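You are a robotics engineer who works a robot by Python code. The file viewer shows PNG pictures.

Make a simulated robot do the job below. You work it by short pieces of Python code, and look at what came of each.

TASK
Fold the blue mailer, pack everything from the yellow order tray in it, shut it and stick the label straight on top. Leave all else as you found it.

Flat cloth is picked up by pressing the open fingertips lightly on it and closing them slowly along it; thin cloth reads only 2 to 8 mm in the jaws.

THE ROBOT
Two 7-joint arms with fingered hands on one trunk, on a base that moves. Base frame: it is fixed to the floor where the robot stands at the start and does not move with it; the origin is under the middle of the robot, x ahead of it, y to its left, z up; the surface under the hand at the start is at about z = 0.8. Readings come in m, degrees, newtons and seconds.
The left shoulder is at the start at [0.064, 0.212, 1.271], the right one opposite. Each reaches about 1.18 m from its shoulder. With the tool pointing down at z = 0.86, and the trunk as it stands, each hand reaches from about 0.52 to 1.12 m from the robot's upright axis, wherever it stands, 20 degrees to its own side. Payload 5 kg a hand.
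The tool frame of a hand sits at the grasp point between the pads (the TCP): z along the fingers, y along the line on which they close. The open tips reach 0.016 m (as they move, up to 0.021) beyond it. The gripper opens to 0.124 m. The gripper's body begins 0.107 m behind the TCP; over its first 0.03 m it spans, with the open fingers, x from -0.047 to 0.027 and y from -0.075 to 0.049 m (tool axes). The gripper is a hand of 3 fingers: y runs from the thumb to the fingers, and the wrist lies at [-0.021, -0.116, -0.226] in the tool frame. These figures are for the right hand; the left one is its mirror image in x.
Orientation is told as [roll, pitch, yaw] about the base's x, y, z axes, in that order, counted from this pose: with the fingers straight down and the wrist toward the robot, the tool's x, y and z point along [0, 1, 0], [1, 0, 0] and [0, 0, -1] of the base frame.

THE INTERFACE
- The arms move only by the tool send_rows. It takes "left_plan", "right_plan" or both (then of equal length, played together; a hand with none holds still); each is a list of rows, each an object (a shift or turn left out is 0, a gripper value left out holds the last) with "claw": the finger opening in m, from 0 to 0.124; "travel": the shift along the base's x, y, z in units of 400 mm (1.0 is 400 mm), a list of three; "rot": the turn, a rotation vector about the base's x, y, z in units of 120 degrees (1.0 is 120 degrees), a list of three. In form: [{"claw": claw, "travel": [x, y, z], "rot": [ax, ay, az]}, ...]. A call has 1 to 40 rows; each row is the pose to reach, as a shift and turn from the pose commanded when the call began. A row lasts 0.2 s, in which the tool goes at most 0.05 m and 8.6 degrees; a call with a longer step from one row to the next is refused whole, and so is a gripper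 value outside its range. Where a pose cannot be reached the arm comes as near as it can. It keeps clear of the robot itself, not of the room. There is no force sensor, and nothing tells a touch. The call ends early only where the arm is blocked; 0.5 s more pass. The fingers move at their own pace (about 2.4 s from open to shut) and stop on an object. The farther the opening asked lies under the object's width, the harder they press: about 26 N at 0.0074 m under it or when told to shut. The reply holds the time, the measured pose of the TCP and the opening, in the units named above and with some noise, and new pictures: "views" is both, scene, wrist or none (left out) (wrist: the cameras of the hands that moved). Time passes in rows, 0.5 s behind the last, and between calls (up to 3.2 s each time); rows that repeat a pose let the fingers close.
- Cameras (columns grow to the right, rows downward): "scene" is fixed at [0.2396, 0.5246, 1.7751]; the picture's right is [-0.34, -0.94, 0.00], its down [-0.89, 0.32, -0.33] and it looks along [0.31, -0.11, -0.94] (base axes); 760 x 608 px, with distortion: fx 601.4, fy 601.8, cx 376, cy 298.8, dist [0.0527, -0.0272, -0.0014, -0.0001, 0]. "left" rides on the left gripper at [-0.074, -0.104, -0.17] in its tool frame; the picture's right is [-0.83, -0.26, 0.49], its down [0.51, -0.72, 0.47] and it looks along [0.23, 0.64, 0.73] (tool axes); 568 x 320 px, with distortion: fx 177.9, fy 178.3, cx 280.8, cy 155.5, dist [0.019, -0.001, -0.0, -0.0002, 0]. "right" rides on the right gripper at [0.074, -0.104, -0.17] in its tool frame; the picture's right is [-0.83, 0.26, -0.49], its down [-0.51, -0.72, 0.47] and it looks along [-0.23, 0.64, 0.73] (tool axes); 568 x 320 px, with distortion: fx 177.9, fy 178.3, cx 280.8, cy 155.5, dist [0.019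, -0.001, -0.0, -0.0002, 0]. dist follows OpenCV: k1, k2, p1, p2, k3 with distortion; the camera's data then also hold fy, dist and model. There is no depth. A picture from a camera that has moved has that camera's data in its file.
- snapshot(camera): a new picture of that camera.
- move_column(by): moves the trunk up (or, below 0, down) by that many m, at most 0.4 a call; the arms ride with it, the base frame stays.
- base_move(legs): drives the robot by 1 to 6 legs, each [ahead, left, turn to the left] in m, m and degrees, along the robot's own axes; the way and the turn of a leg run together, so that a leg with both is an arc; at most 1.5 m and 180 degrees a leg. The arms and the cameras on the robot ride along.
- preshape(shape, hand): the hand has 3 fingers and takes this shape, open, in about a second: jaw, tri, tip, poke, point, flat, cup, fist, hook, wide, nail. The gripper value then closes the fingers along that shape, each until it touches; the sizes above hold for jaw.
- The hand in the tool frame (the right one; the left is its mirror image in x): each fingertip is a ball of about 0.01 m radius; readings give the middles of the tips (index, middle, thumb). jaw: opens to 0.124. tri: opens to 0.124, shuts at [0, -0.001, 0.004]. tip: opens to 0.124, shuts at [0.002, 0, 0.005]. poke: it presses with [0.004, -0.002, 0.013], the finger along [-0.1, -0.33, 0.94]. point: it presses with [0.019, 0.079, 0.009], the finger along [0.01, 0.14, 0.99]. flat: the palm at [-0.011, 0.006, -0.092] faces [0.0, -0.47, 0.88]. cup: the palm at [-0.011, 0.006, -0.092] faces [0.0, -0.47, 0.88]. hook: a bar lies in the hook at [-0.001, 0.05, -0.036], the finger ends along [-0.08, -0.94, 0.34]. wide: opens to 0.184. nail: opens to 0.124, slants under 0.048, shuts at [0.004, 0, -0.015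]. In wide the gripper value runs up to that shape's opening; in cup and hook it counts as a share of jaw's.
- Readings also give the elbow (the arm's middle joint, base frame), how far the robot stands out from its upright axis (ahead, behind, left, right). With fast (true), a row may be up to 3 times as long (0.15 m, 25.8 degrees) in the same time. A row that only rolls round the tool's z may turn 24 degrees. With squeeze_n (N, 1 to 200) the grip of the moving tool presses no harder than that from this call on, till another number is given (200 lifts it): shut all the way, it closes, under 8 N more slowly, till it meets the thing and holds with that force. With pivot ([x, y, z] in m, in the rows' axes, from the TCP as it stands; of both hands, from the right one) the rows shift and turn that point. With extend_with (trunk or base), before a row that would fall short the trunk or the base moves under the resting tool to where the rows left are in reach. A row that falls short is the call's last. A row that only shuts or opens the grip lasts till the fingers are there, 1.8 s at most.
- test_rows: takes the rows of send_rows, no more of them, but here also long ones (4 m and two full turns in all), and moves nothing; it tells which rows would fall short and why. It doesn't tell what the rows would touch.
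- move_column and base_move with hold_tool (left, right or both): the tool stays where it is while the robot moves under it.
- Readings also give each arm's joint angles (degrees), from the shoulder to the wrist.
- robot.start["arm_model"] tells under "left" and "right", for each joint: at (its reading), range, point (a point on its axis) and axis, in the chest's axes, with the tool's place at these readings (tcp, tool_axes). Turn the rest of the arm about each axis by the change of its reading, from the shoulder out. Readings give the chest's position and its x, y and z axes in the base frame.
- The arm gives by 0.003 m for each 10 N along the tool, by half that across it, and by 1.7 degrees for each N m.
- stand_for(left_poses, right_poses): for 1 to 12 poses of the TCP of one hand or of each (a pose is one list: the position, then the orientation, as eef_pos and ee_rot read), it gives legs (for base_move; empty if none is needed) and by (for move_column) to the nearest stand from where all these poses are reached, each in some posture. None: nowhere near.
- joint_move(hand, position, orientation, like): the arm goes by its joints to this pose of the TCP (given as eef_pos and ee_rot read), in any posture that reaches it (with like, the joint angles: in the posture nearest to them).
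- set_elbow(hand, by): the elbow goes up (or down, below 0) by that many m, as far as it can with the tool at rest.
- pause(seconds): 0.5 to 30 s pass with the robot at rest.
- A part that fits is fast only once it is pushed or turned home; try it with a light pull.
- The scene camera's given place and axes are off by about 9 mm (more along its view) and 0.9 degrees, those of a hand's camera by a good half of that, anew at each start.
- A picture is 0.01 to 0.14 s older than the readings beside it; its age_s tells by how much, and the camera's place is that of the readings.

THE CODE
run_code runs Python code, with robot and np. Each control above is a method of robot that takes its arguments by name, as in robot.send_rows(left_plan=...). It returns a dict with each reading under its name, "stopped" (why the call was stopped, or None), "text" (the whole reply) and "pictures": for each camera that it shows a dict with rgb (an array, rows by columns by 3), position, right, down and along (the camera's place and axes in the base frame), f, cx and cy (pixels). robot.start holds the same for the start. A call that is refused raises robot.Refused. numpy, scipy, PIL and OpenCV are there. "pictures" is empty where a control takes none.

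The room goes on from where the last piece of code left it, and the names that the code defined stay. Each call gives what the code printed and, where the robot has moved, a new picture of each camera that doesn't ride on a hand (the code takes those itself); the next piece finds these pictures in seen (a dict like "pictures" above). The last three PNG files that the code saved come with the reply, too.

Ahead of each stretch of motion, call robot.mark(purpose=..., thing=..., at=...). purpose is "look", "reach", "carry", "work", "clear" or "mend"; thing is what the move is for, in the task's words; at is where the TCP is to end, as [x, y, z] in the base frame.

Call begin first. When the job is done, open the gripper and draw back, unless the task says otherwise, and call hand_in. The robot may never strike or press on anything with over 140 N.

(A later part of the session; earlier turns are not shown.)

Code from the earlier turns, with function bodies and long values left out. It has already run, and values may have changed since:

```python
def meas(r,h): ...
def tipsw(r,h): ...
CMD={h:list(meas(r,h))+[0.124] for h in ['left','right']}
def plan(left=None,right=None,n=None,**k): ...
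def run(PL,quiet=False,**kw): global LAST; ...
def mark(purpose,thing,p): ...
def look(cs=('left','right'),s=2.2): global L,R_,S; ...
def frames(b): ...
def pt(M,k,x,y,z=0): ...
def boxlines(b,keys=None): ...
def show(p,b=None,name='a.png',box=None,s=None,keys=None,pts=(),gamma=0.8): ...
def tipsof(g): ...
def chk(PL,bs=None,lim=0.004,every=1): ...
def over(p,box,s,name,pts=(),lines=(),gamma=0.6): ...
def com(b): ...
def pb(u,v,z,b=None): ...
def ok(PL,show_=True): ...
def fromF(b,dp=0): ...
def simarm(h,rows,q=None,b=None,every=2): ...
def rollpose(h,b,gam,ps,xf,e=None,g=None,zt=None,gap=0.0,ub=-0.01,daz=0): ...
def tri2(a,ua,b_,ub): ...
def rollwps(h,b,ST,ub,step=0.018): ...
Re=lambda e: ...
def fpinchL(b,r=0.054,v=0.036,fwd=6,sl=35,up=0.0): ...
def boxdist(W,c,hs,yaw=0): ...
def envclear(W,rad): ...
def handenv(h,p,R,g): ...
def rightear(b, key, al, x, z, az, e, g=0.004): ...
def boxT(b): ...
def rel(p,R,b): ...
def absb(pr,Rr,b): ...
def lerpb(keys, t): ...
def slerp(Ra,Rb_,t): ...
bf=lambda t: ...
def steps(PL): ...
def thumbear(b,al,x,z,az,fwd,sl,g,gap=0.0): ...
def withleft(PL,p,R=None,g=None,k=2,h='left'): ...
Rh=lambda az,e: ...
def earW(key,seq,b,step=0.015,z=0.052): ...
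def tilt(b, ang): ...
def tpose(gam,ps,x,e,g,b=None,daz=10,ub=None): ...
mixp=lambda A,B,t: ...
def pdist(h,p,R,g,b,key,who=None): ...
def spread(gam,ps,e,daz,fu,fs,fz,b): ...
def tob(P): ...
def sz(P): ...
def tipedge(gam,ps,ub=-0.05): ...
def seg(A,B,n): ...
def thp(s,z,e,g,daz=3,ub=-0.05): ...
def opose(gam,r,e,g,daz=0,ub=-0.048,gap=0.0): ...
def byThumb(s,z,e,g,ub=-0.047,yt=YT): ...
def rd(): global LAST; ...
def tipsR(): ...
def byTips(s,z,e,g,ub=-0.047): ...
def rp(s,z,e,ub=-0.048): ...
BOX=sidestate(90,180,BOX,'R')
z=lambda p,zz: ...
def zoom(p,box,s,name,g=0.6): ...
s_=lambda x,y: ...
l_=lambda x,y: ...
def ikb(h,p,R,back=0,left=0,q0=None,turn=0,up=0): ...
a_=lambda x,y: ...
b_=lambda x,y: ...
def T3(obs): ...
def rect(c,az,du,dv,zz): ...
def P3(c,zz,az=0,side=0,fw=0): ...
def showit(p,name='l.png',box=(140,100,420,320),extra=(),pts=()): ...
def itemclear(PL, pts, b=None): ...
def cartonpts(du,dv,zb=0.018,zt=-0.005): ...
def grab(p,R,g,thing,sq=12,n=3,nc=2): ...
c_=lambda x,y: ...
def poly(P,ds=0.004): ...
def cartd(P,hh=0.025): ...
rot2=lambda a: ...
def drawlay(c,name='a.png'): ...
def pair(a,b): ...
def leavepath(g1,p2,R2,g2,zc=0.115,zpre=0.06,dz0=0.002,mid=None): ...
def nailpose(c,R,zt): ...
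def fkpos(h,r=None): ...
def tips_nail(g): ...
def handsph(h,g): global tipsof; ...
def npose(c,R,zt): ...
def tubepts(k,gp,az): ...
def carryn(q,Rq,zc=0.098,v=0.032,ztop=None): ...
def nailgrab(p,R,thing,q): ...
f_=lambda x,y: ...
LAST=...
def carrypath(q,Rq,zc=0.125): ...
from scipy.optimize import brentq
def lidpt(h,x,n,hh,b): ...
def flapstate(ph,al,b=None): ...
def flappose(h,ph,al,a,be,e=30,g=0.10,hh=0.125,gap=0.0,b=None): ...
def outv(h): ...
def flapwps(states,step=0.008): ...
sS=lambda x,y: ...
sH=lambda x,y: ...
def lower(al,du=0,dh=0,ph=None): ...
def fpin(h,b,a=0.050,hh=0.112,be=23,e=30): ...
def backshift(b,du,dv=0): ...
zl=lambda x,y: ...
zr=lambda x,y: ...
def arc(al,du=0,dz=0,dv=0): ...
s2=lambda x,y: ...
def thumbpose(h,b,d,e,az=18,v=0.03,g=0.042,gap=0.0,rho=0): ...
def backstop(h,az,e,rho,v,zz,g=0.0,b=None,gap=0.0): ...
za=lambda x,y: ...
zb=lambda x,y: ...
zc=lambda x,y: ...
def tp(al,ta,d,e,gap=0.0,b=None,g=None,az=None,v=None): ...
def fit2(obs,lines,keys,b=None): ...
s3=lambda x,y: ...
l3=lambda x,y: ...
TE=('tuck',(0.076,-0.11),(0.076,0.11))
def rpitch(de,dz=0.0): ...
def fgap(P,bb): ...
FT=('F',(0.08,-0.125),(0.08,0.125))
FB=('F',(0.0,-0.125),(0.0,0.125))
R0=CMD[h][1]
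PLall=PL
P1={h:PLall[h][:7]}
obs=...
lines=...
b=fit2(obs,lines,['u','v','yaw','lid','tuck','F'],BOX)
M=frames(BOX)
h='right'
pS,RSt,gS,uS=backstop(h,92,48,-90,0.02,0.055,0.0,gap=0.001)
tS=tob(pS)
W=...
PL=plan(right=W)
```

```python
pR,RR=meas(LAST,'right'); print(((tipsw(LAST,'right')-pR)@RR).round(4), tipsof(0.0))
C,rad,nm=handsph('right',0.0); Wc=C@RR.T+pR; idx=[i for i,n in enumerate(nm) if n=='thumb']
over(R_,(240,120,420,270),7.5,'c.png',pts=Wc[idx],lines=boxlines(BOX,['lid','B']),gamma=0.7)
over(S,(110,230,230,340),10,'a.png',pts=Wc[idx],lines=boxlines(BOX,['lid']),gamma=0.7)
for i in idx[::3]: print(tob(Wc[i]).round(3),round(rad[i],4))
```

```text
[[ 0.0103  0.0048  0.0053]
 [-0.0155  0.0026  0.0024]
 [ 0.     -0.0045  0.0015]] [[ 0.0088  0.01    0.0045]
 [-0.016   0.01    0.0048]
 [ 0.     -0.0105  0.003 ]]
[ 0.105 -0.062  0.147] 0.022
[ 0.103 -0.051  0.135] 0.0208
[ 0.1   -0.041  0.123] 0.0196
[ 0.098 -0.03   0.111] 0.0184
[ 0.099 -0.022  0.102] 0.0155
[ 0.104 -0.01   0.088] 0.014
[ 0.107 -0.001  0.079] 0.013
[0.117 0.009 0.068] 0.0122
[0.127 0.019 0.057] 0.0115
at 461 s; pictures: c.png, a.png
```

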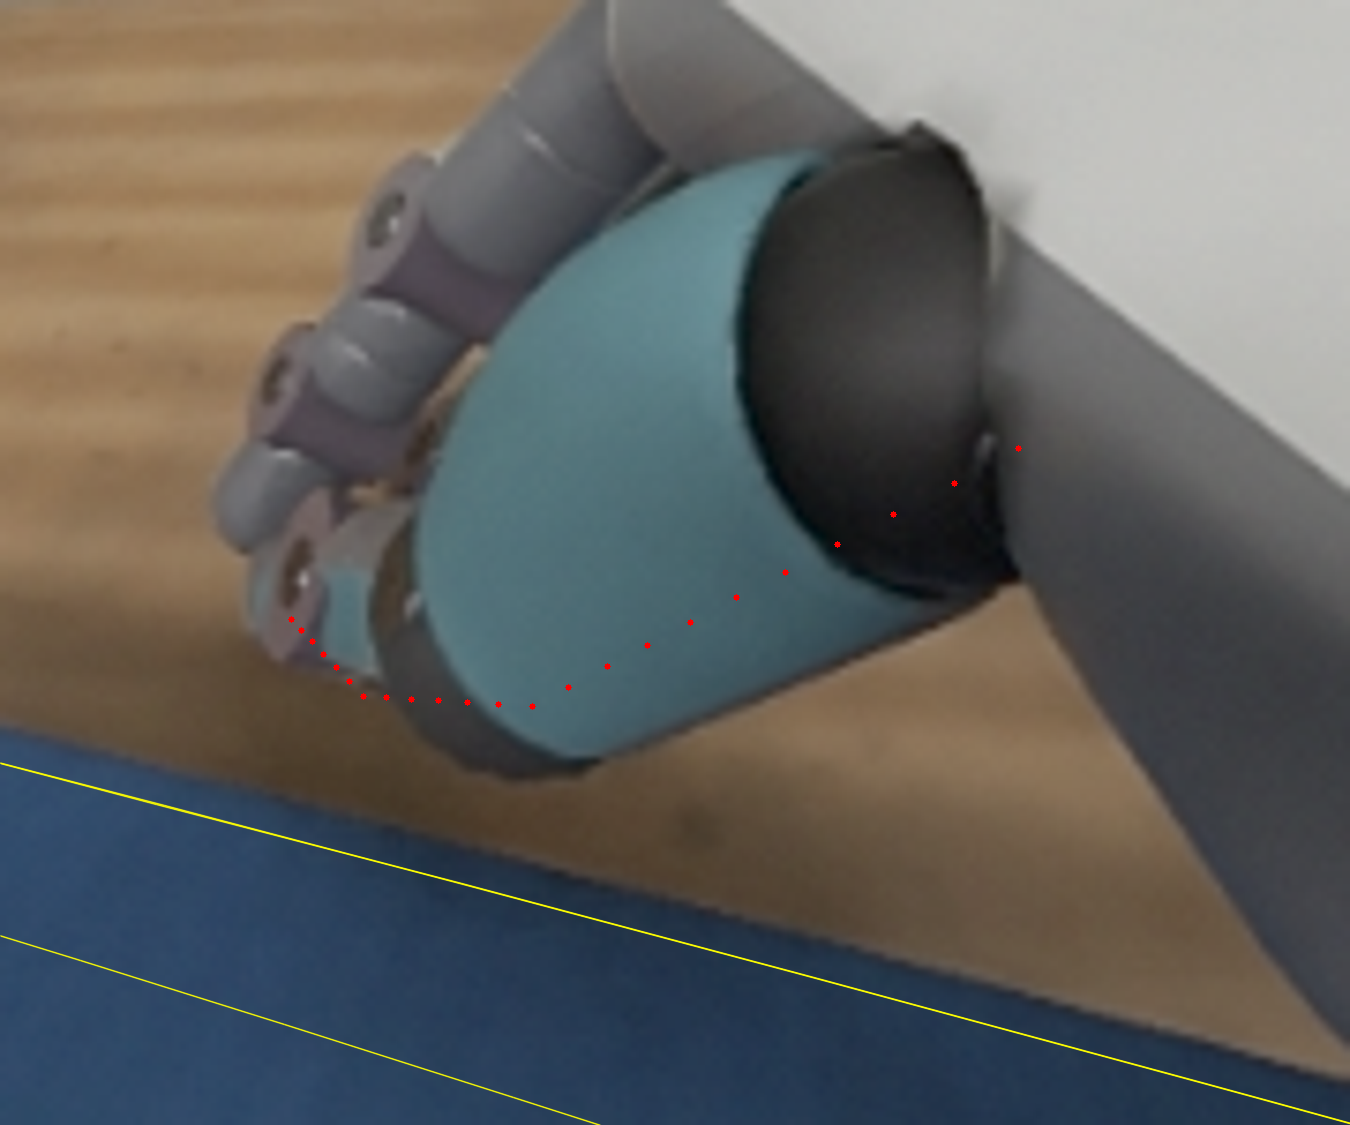

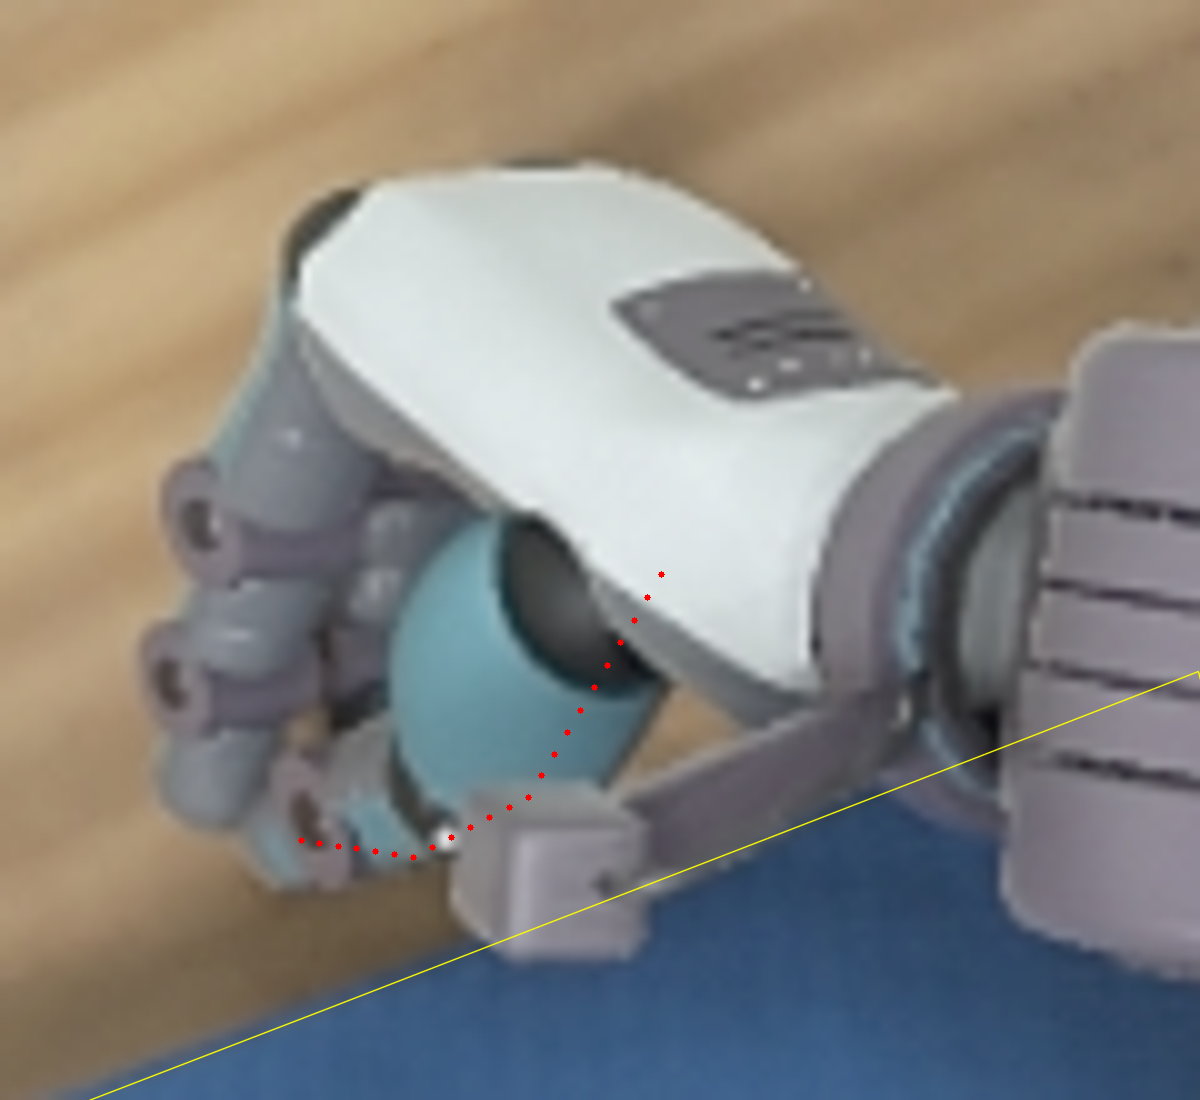

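```python
BS=backshift(BOX,0.004); al=53.5
def efor(al,ta,d,gapf,b):
    bb=dict(b,lid=al,tuck=ta); return brentq(lambda e:fgap(tp(al,ta,d,e,-0.002,b=b),bb)-gapf,35,85)
e1=efor(al,107,0.047,0.001,BS); print(e1)
WL=[tp(al,85,0.050,60,-0.002,b=backshift(BOX,0.002))+(0.007,),tp(al,96,0.0485,(60+e1)/2,-0.002,b=BS)+(0.007,),tp(al,107,0.047,e1,-0.002,b=BS)+(0.007,)]
PL=plan(left=WL); n=len(PL['left']); cR=CMD['right']; dR_=pb(-0.006,0,-0.005)-pb(0,0,0)
PL['right']=[(cR[0]+dR_*min(1,(i+1)/2),cR[1],0.0) for i in range(n)]
print(n,ok(PL)); chk(PL,lambda t:dict(BS,tuck=80+27*t),lim=0.012)
mark('work','blue mailer tuck flap',WL[-1][0]); run(PL)
look(()); bb=dict(BS,tuck=106); show(S,bb,'a.png',(0,260,330,520)); show(L,bb,'b.png',(200,120,500,320)); show(R_,bb,'c.png')
```

```text
67.9028212215346
every row is in reach
5 True
0 {'left': {'lid': ('index', 4), 'tuck': ('thumb', -2)}, 'right': {'B': ('thumb', -6), 'lid': ('thumb', -6)}}
1 {'left': {'lid': ('index', 3), 'tuck': ('thumb', -2)}, 'right': {'B': ('thumb', -10), 'lid': ('thumb', -10), 'dR': ('wrist', 10)}}
2 {'left': {'lid': ('index', 3), 'tuck': ('thumb', -2)}, 'right': {'B': ('thumb', -10), 'lid': ('thumb', -10), 'dR': ('wrist', 10)}}
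3 {'left': {'lid': ('index', 2), 'tuck': ('thumb', -2)}, 'right': {'B': ('thumb', -10), 'lid': ('thumb', -10), 'dR': ('wrist', 10)}}
4 {'left': {'lid': ('index', 1), 'tuck': ('thumb', -2)}, 'right': {'B': ('thumb', -10), 'lid': ('thumb', -10), 'dR': ('wrist', 10)}}
["left joints allow a turn about the tool's z of: [270.0, -50.0]", "right joints allow a turn about the tool's z of: [160.0, -20.0]"]
t 462.7 stopped None
left pos [0.055  0.2092 0.1595] err mm [-2.9  0.2 -0.9] rot err [0.3 0.1 0.2] w 0.0531 q [66.3, 42.8, -56.8, 130.3, 10.9, -76.8, 59.0] elbow [-0.2   0.71  0.21]
   tips [[0.083, 0.1887, 0.1684], [0.0928, 0.2118, 0.1674], [0.0233, 0.2209, 0.1413]]
right pos [0.224  0.178  0.0551] err mm [ 1.1 -1.4  2.1] rot err [-0.3 -0.1  0.5] w 0.0001 q [88.4, 32.9, -83.3, 86.6, 49.8, -29.6, 79.4] elbow [-0.25 -0.25  0.29]
   tips [[0.2322, 0.1872, 0.0579], [0.2255, 0.169, 0.0421], [0.2203, 0.1796, 0.0522]]
at 463 s; pictures: scene, a.png, b.png, c.png
```

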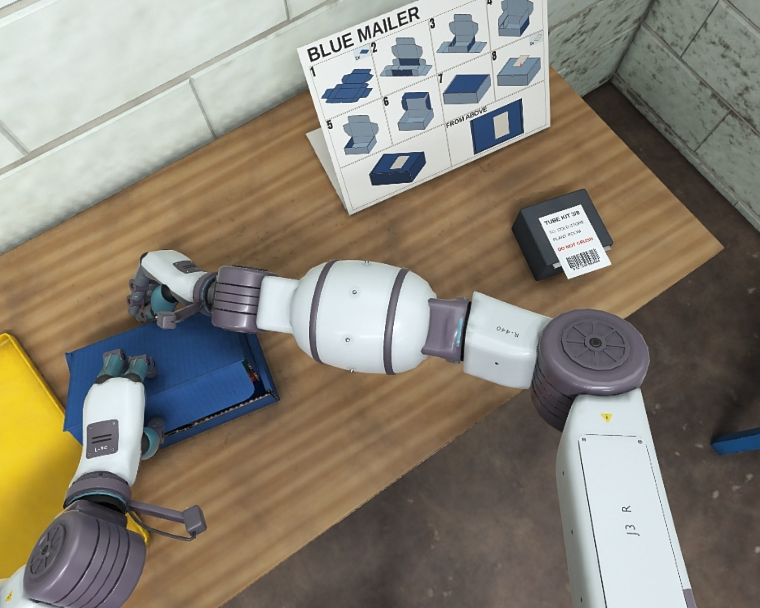

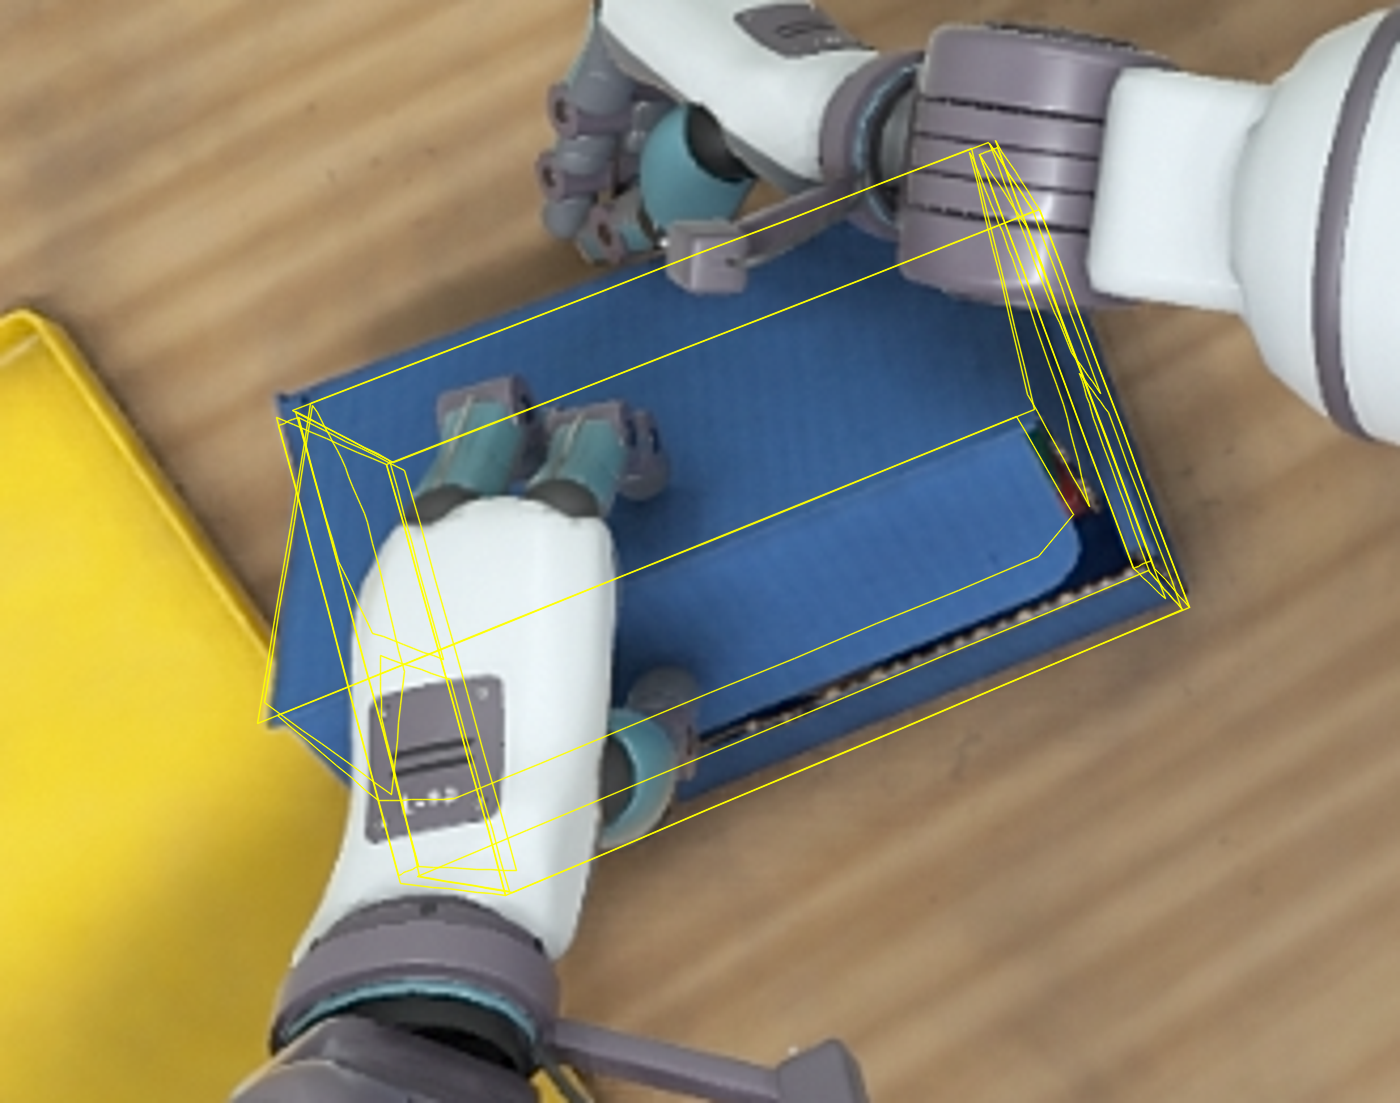

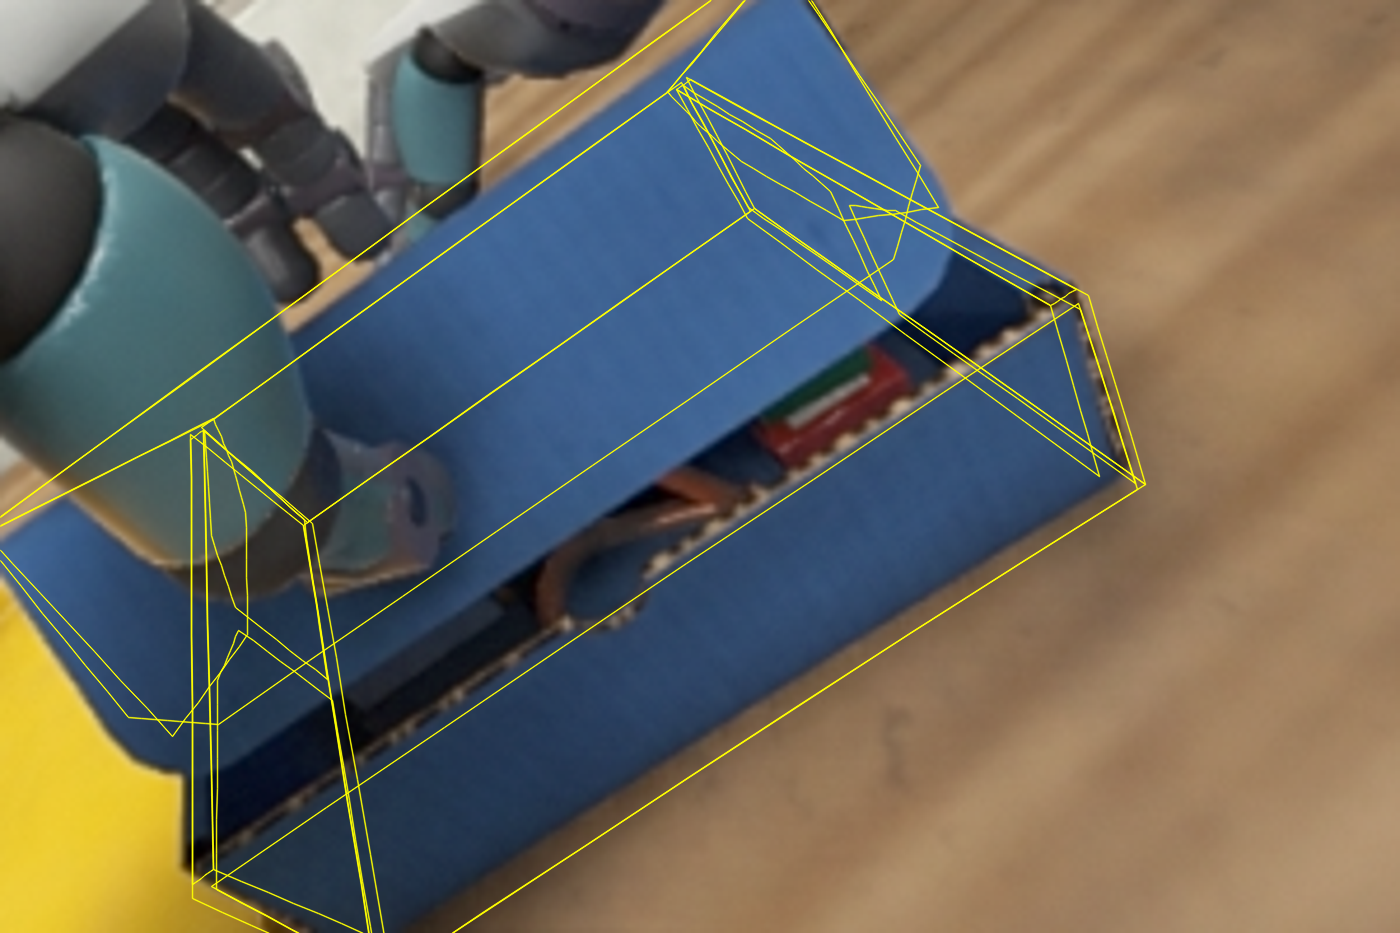

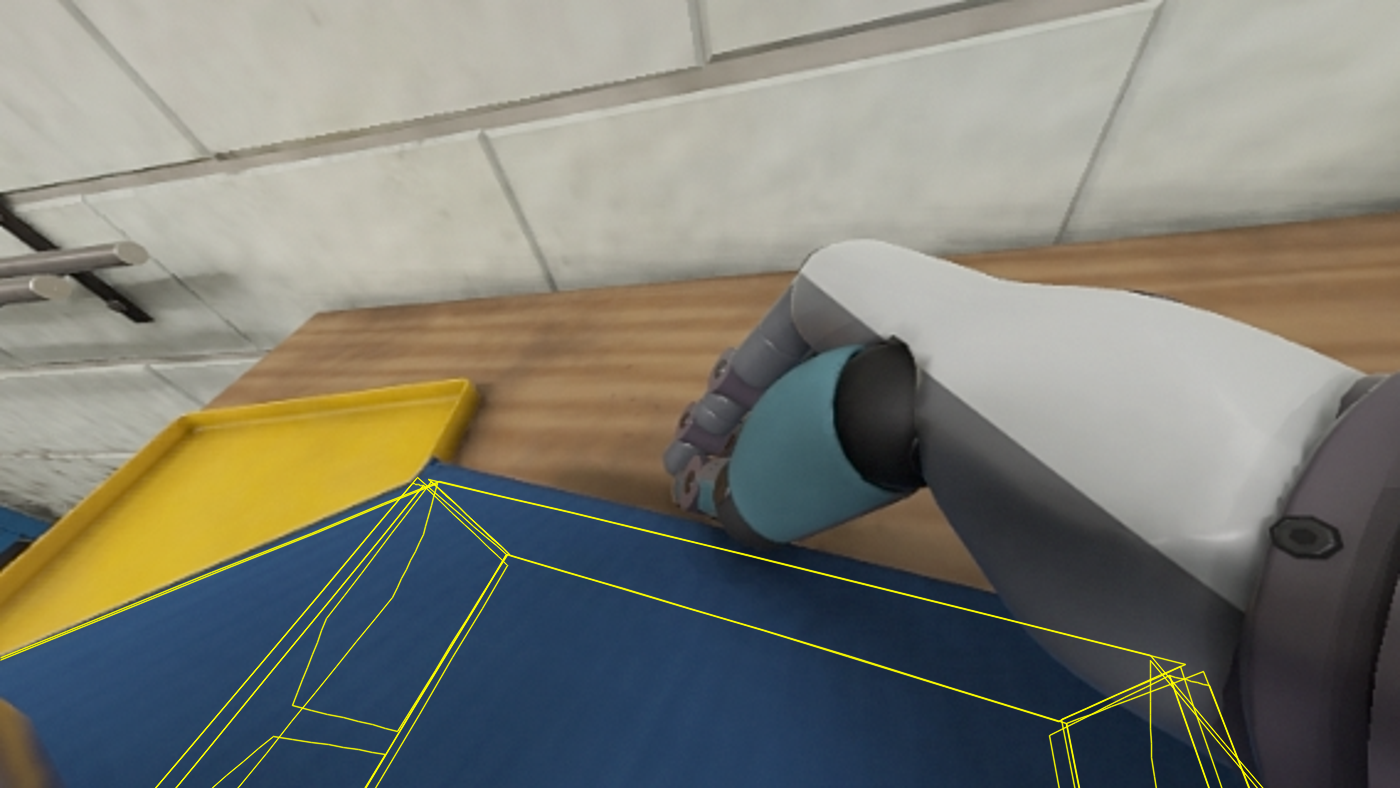

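```python
obs=[(S,('lid',0.171,-0.123),s3(1044,420)),(S,('lid',0.171,0.123),s3(266,724)),(S,('oL',0.081,-0.087),s3(276,397)),(S,('oR',0.081,-0.087),s3(1158,556)),(L,('oL',0.081,0.087),l3(182,866)),(L,('oR',0.081,-0.087),l3(1076,283)),(L,('base',-0.087,-0.132),l3(1130,470)),(R_,('oL',0.081,-0.087),sH(432,458))]
LE=('lid',(0.171,-0.12),(0.171,0.12))
lines=[(S,*TE,s3(1000,608)),(S,*TE,s3(760,712)),(L,*TE,l3(700,452)),(L,*TE,l3(280,735)),(L,*LE,l3(650,80)),(L,*LE,l3(320,318)),(L,*LE,l3(30,520)),
(L,*FT,l3(850,438)),(L,*FT,l3(420,722)),(L,*FB,l3(1000,552)),(L,*FB,l3(500,862)),(S,*FT,s3(900,665))]
b=fit2(obs,lines,['u','v','yaw','lid','tuck','F'],dict(BS,tuck=98)); BOX.update(b); M=frames(BOX)
print(((tipsw(LAST,'left')-M['tuck'][:3,3])@M['tuck'][:3,:3]).round(4)); print(((tipsw(LAST,'left')-M['lid'][:3,3])@M['lid'][:3,:3]).round(4))
for ta in [b['tuck'],102,105,108]:
    f=lambda al:pt(frames(dict(BOX,lid=al,tuck=ta)),'tuck',0.077,0,-0.0013)
    a=brentq(lambda al:f(al)[2]-0.082,50,80); print(ta,'entry at lid',round(a,1),'tip u',tob(f(a))[0].round(4),'wall inner',tob(pt(M,'F',0.08,0,0.0013))[0].round(4))
print(tob(pt(M,'tuck',0.077,0)))
show(L,BOX,'b.png',(200,120,500,320))
```

```text
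{'u': 0.1023, 'v': 0.1839, 'yaw': -11.6, 'lid': 56.7, 'tuck': 93.9, 'F': 88.7} res [0.7 1.3 0.5 1.9 2.2 1.5 0.7 2.4 0.8 0.9 0.2 0.2 0.3 0.3 0.6 0.3 0.1 0.
 1.  0.2]
[[-0.01    0.0008  0.0335]
 [-0.0117  0.0254  0.0383]
 [ 0.046   0.0203 -0.0091]]
[[ 0.1382  0.0008 -0.0122]
 [ 0.1336  0.0254 -0.0143]
 [ 0.177   0.0203  0.0465]]
93.8550209631445 entry at lid 65.7 tip u -0.096 wall inner -0.0875
102 entry at lid 64.5 tip u -0.0856 wall inner -0.0875
105 entry at lid 64.2 tip u -0.0817 wall inner -0.0875
108 entry at lid 64.0 tip u -0.0777 wall inner -0.0875
[-9.25042949e-02 -6.73972646e-18  1.09860661e-01]
at 463 s; pictures: b.png
```

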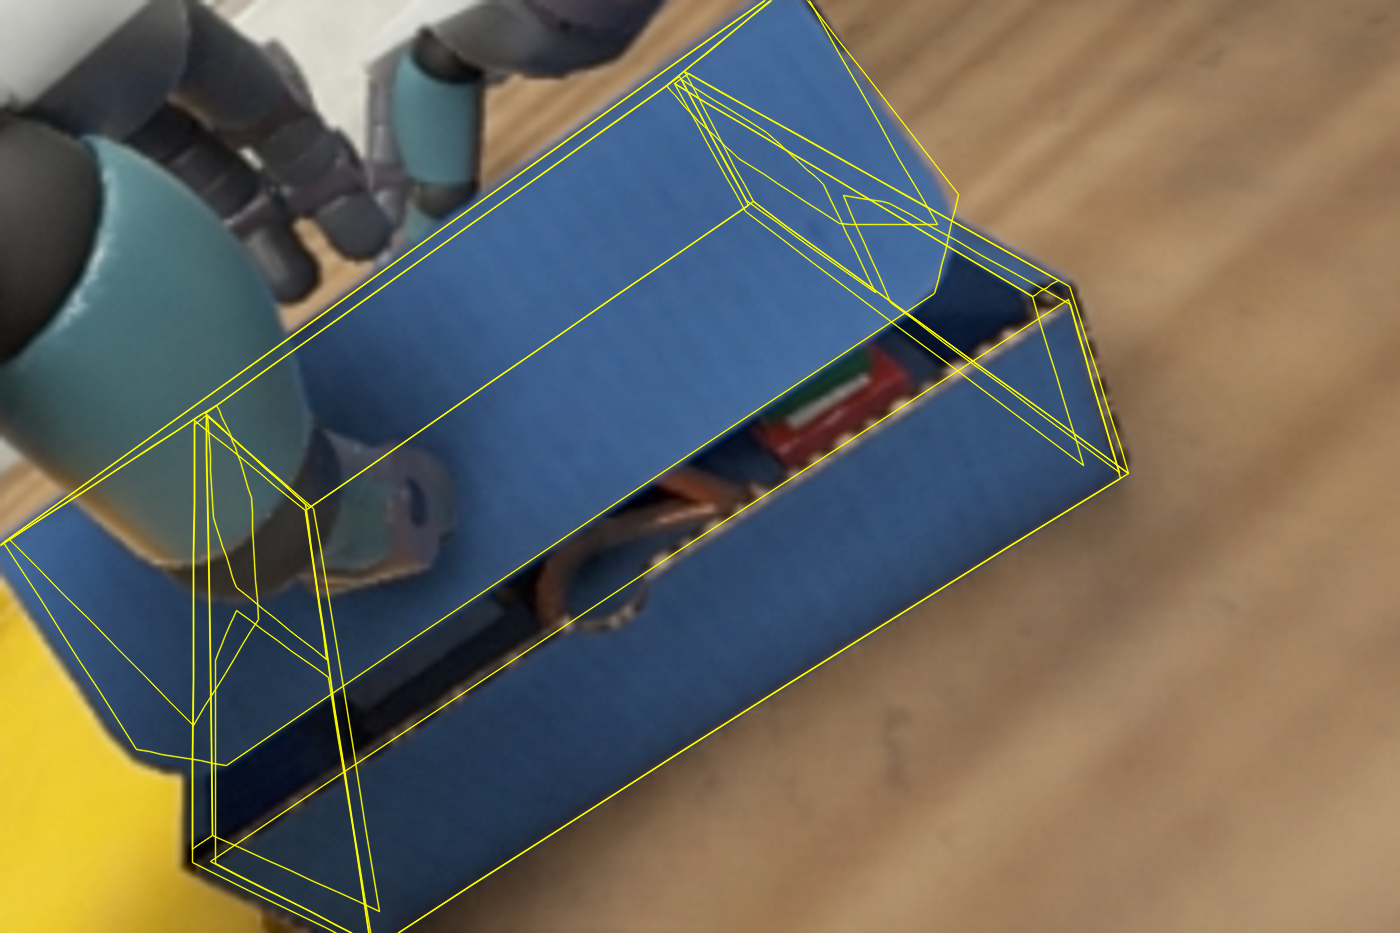

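```python
def onlid(P,b0,al,dx=0,dz=0,g=None):
    M0=frames(b0)['lid']; M1=frames(dict(b0,lid=al))['lid']
    p=(P[0]-M0[:3,3])@M0[:3,:3]+[dx,0,dz]; return M1[:3,:3]@p+M1[:3,3],M1[:3,:3]@M0[:3,:3].T@P[1],P[2] if g is None else g
PC=list(CMD['left']); BC=dict(BOX)
WL=[onlid(PC,BC,57.2,-0.007)+(0.006,),onlid(PC,BC,60.5,-0.0115)+(0.006,)]
PL=plan(left=WL); print(len(PL['left']),ok(PL)); chk(PL,lambda t:dict(BOX,lid=57+3.5*t,tuck=98+8*t),lim=0.012)
mark('work','blue mailer tuck flap',WL[-1][0]); run(PL)
look(()); bb=dict(BOX,tuck=106,lid=60.5); show(S,bb,'a.png',(0,260,330,520)); show(L,bb,'b.png',(200,120,500,320))
```

```text
every row is in reach
3 True
0 {'left': {'lid': ('index', 5), 'tuck': ('thumb', -8)}}
1 {'left': {'lid': ('index', 5), 'tuck': ('thumb', -8)}}
2 {'left': {'lid': ('index', 5), 'tuck': ('thumb', -8)}}
["left joints allow a turn about the tool's z of: [290.0, -110.0]"]
t 465.9 stopped None
left pos [0.0609 0.2075 0.1468] err mm [-2.  -0.4  1.3] rot err [0.3 0.2 0.1] w 0.0529 q [63.8, 43.0, -57.6, 129.6, 4.6, -73.3, 60.1] elbow [-0.22  0.72  0.2 ]
   tips [[0.0882, 0.1872, 0.1576], [0.0981, 0.2102, 0.157], [0.0312, 0.2188, 0.1276]]
right pos [0.2238 0.178  0.055 ] err mm [ 0.9 -1.4  2. ] rot err [-0.3 -0.2  0.5] w 0.0001 q [88.4, 32.9, -83.2, 86.6, 49.7, -29.6, 79.4] elbow [-0.25 -0.25  0.29]
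   tips [[0.232, 0.1873, 0.0578], [0.2254, 0.169, 0.0421], [0.2212, 0.1786, 0.0526]]
at 466 s; pictures: scene, a.png, b.png
```

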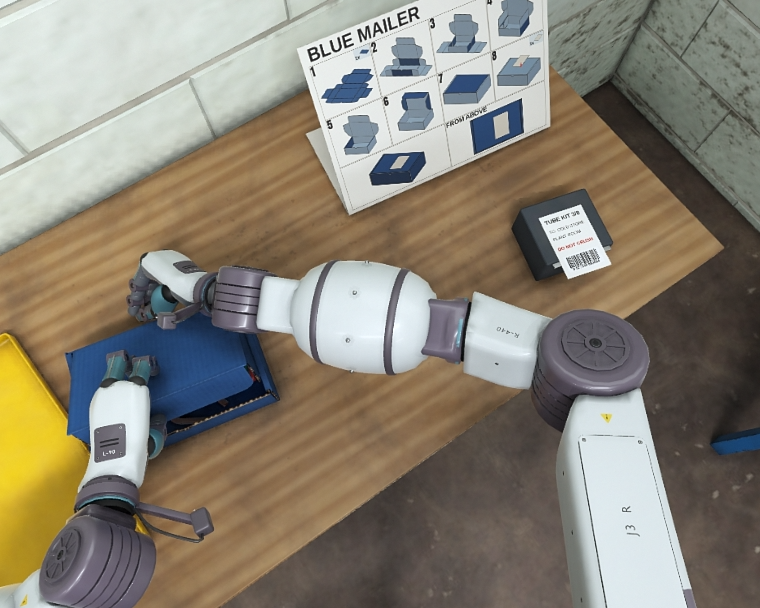

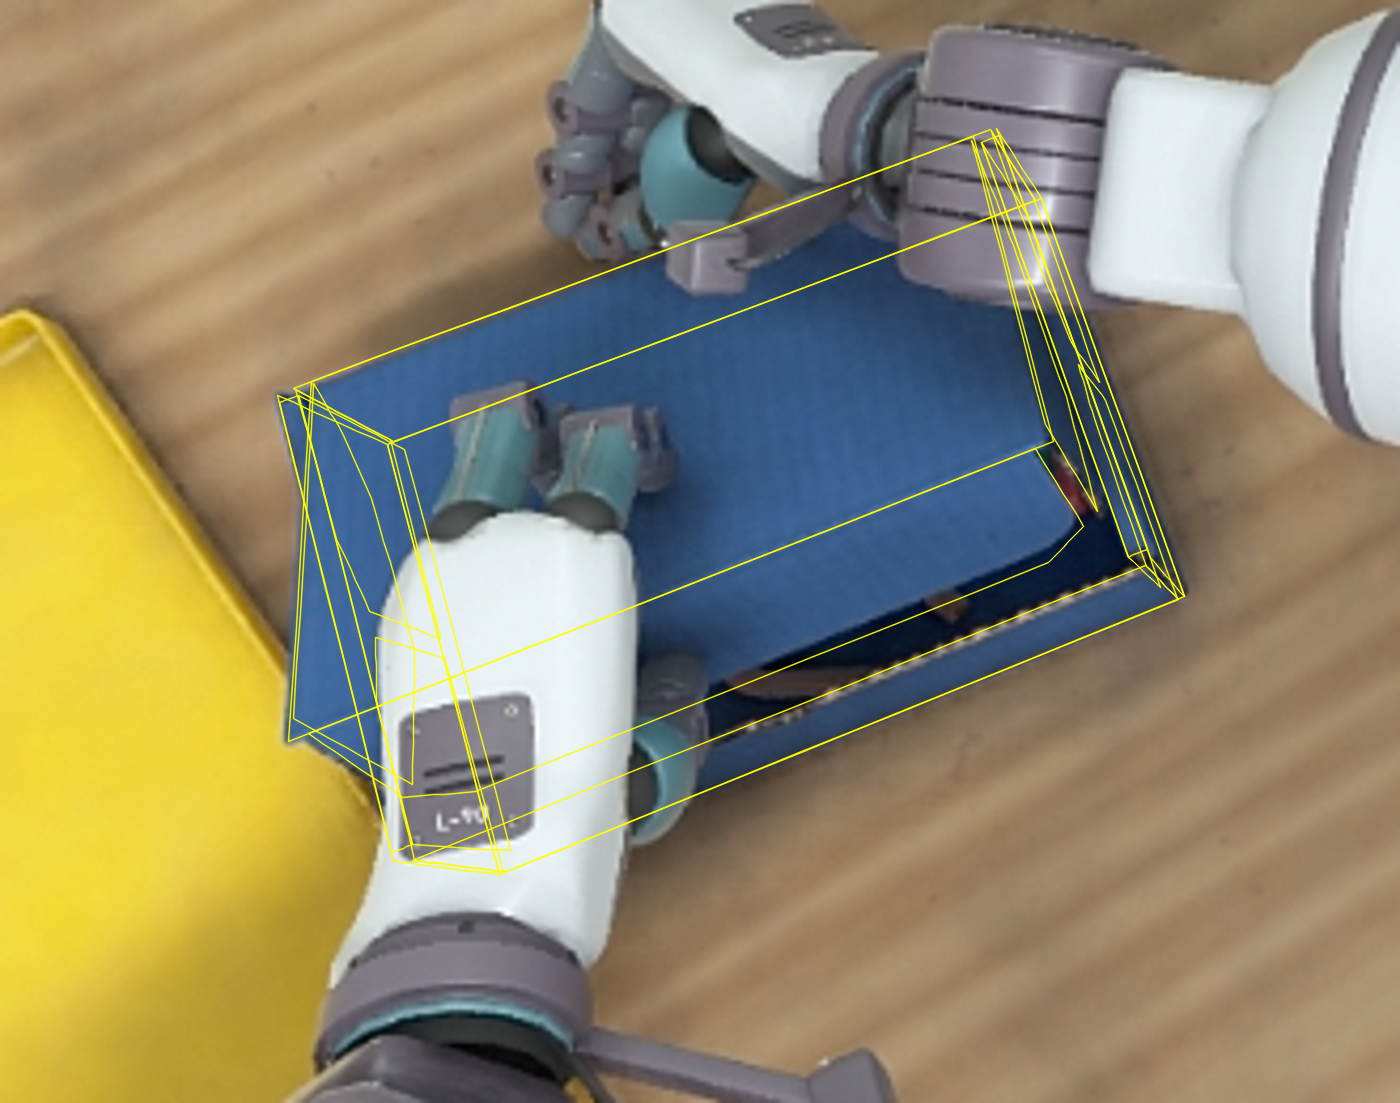

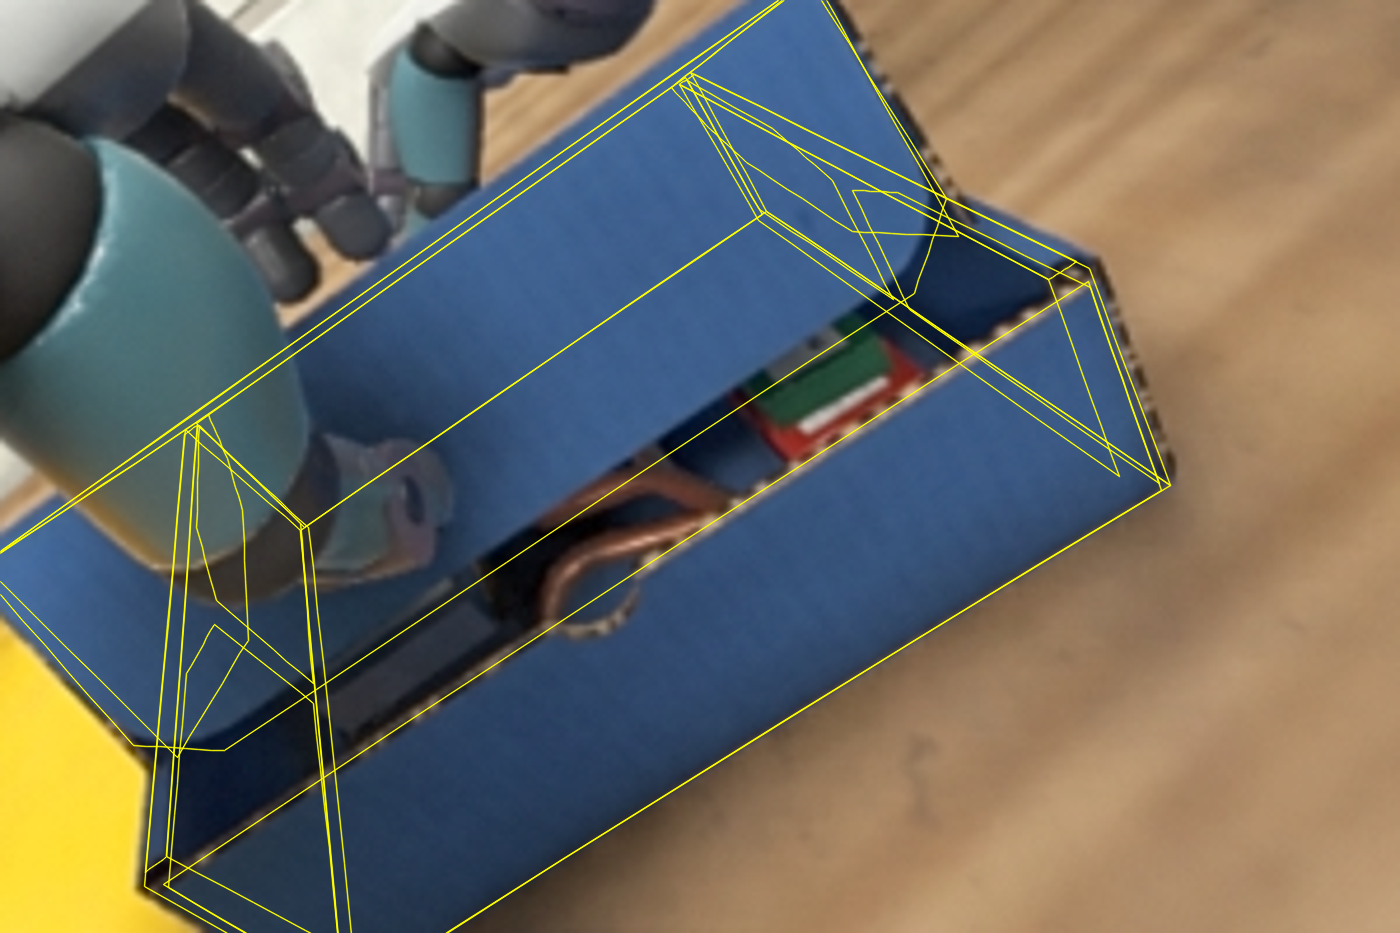

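```python
pL,RL=meas(LAST,'left'); off=pL-CMD['left'][0]
for al in [64,66,68,69,70,71,72]:
    P=onlid(PC,BC,al,-0.009); print(al,round(pdist('left',P[0]+off,P[1],P[2],dict(BOX,lid=al,tuck=108),'F')[0]*1000,1),tob(pt(frames(dict(BOX,lid=al,tuck=108)),'tuck',0.077,0)).round(4))
WL=[onlid(PC,BC,64.5,-0.010)+(0.007,),onlid(PC,BC,69,-0.009)+(0.007,)]
PL=plan(left=WL); print(len(PL['left']),ok(PL))
```

```text
64 26.5 [-0.0765  0.      0.0817]
66 20.5 [-0.0764 -0.      0.0759]
68 14.5 [-0.0761  0.      0.0702]
69 11.5 [-0.0759 -0.      0.0673]
70 8.5 [-0.0756 -0.      0.0645]
71 5.6 [-0.0753  0.      0.0616]
72 2.6 [-0.075  -0.      0.0588]
every row is in reach
4 True
at 468 s; pictures: scene
```

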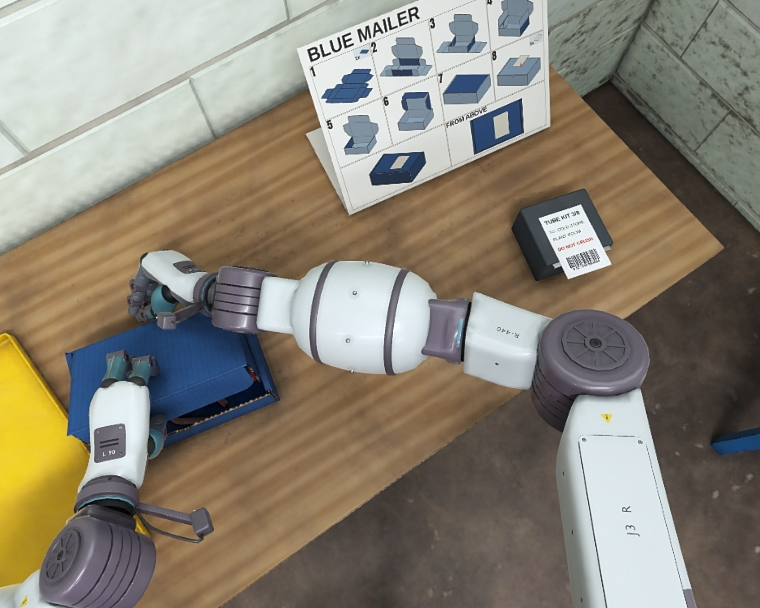

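```python
WL=[onlid(PC,BC,64.5,-0.010)+(0.007,),onlid(PC,BC,70,-0.009)+(0.007,)]
PL=plan(left=WL); mark('work','blue mailer lid',WL[-1][0]); run(PL)
look(()); bb=dict(BOX,tuck=108,lid=70); show(S,bb,'a.png',(0,260,330,520)); over(L,(170,100,520,320),4,'b.png',gamma=0.7)
```

```text
["left joints allow a turn about the tool's z of: [300.0, -130.0]"]
t 469.2 stopped None
left pos [0.0498 0.2102 0.125 ] err mm [-2.1 -0.1  1.2] rot err [ 0.3 -0.  -0.1] w 0.0497 q [57.1, 44.5, -60.0, 130.3, -13.2, -66.5, 65.5] elbow [-0.25  0.73  0.17]
   tips [[0.0773, 0.191, 0.1417], [0.0848, 0.2131, 0.1411], [0.0251, 0.2203, 0.1014]]
right pos [0.2238 0.178  0.0546] err mm [ 0.9 -1.4  1.6] rot err [-0.3 -0.2  0.5] w 0.0001 q [88.3, 32.9, -83.2, 86.6, 49.5, -29.5, 79.5] elbow [-0.25 -0.25  0.29]
   tips [[0.2331, 0.1882, 0.0557], [0.2254, 0.169, 0.0417], [0.2201, 0.1792, 0.0526]]
at 469 s; pictures: scene, a.png, b.png
```

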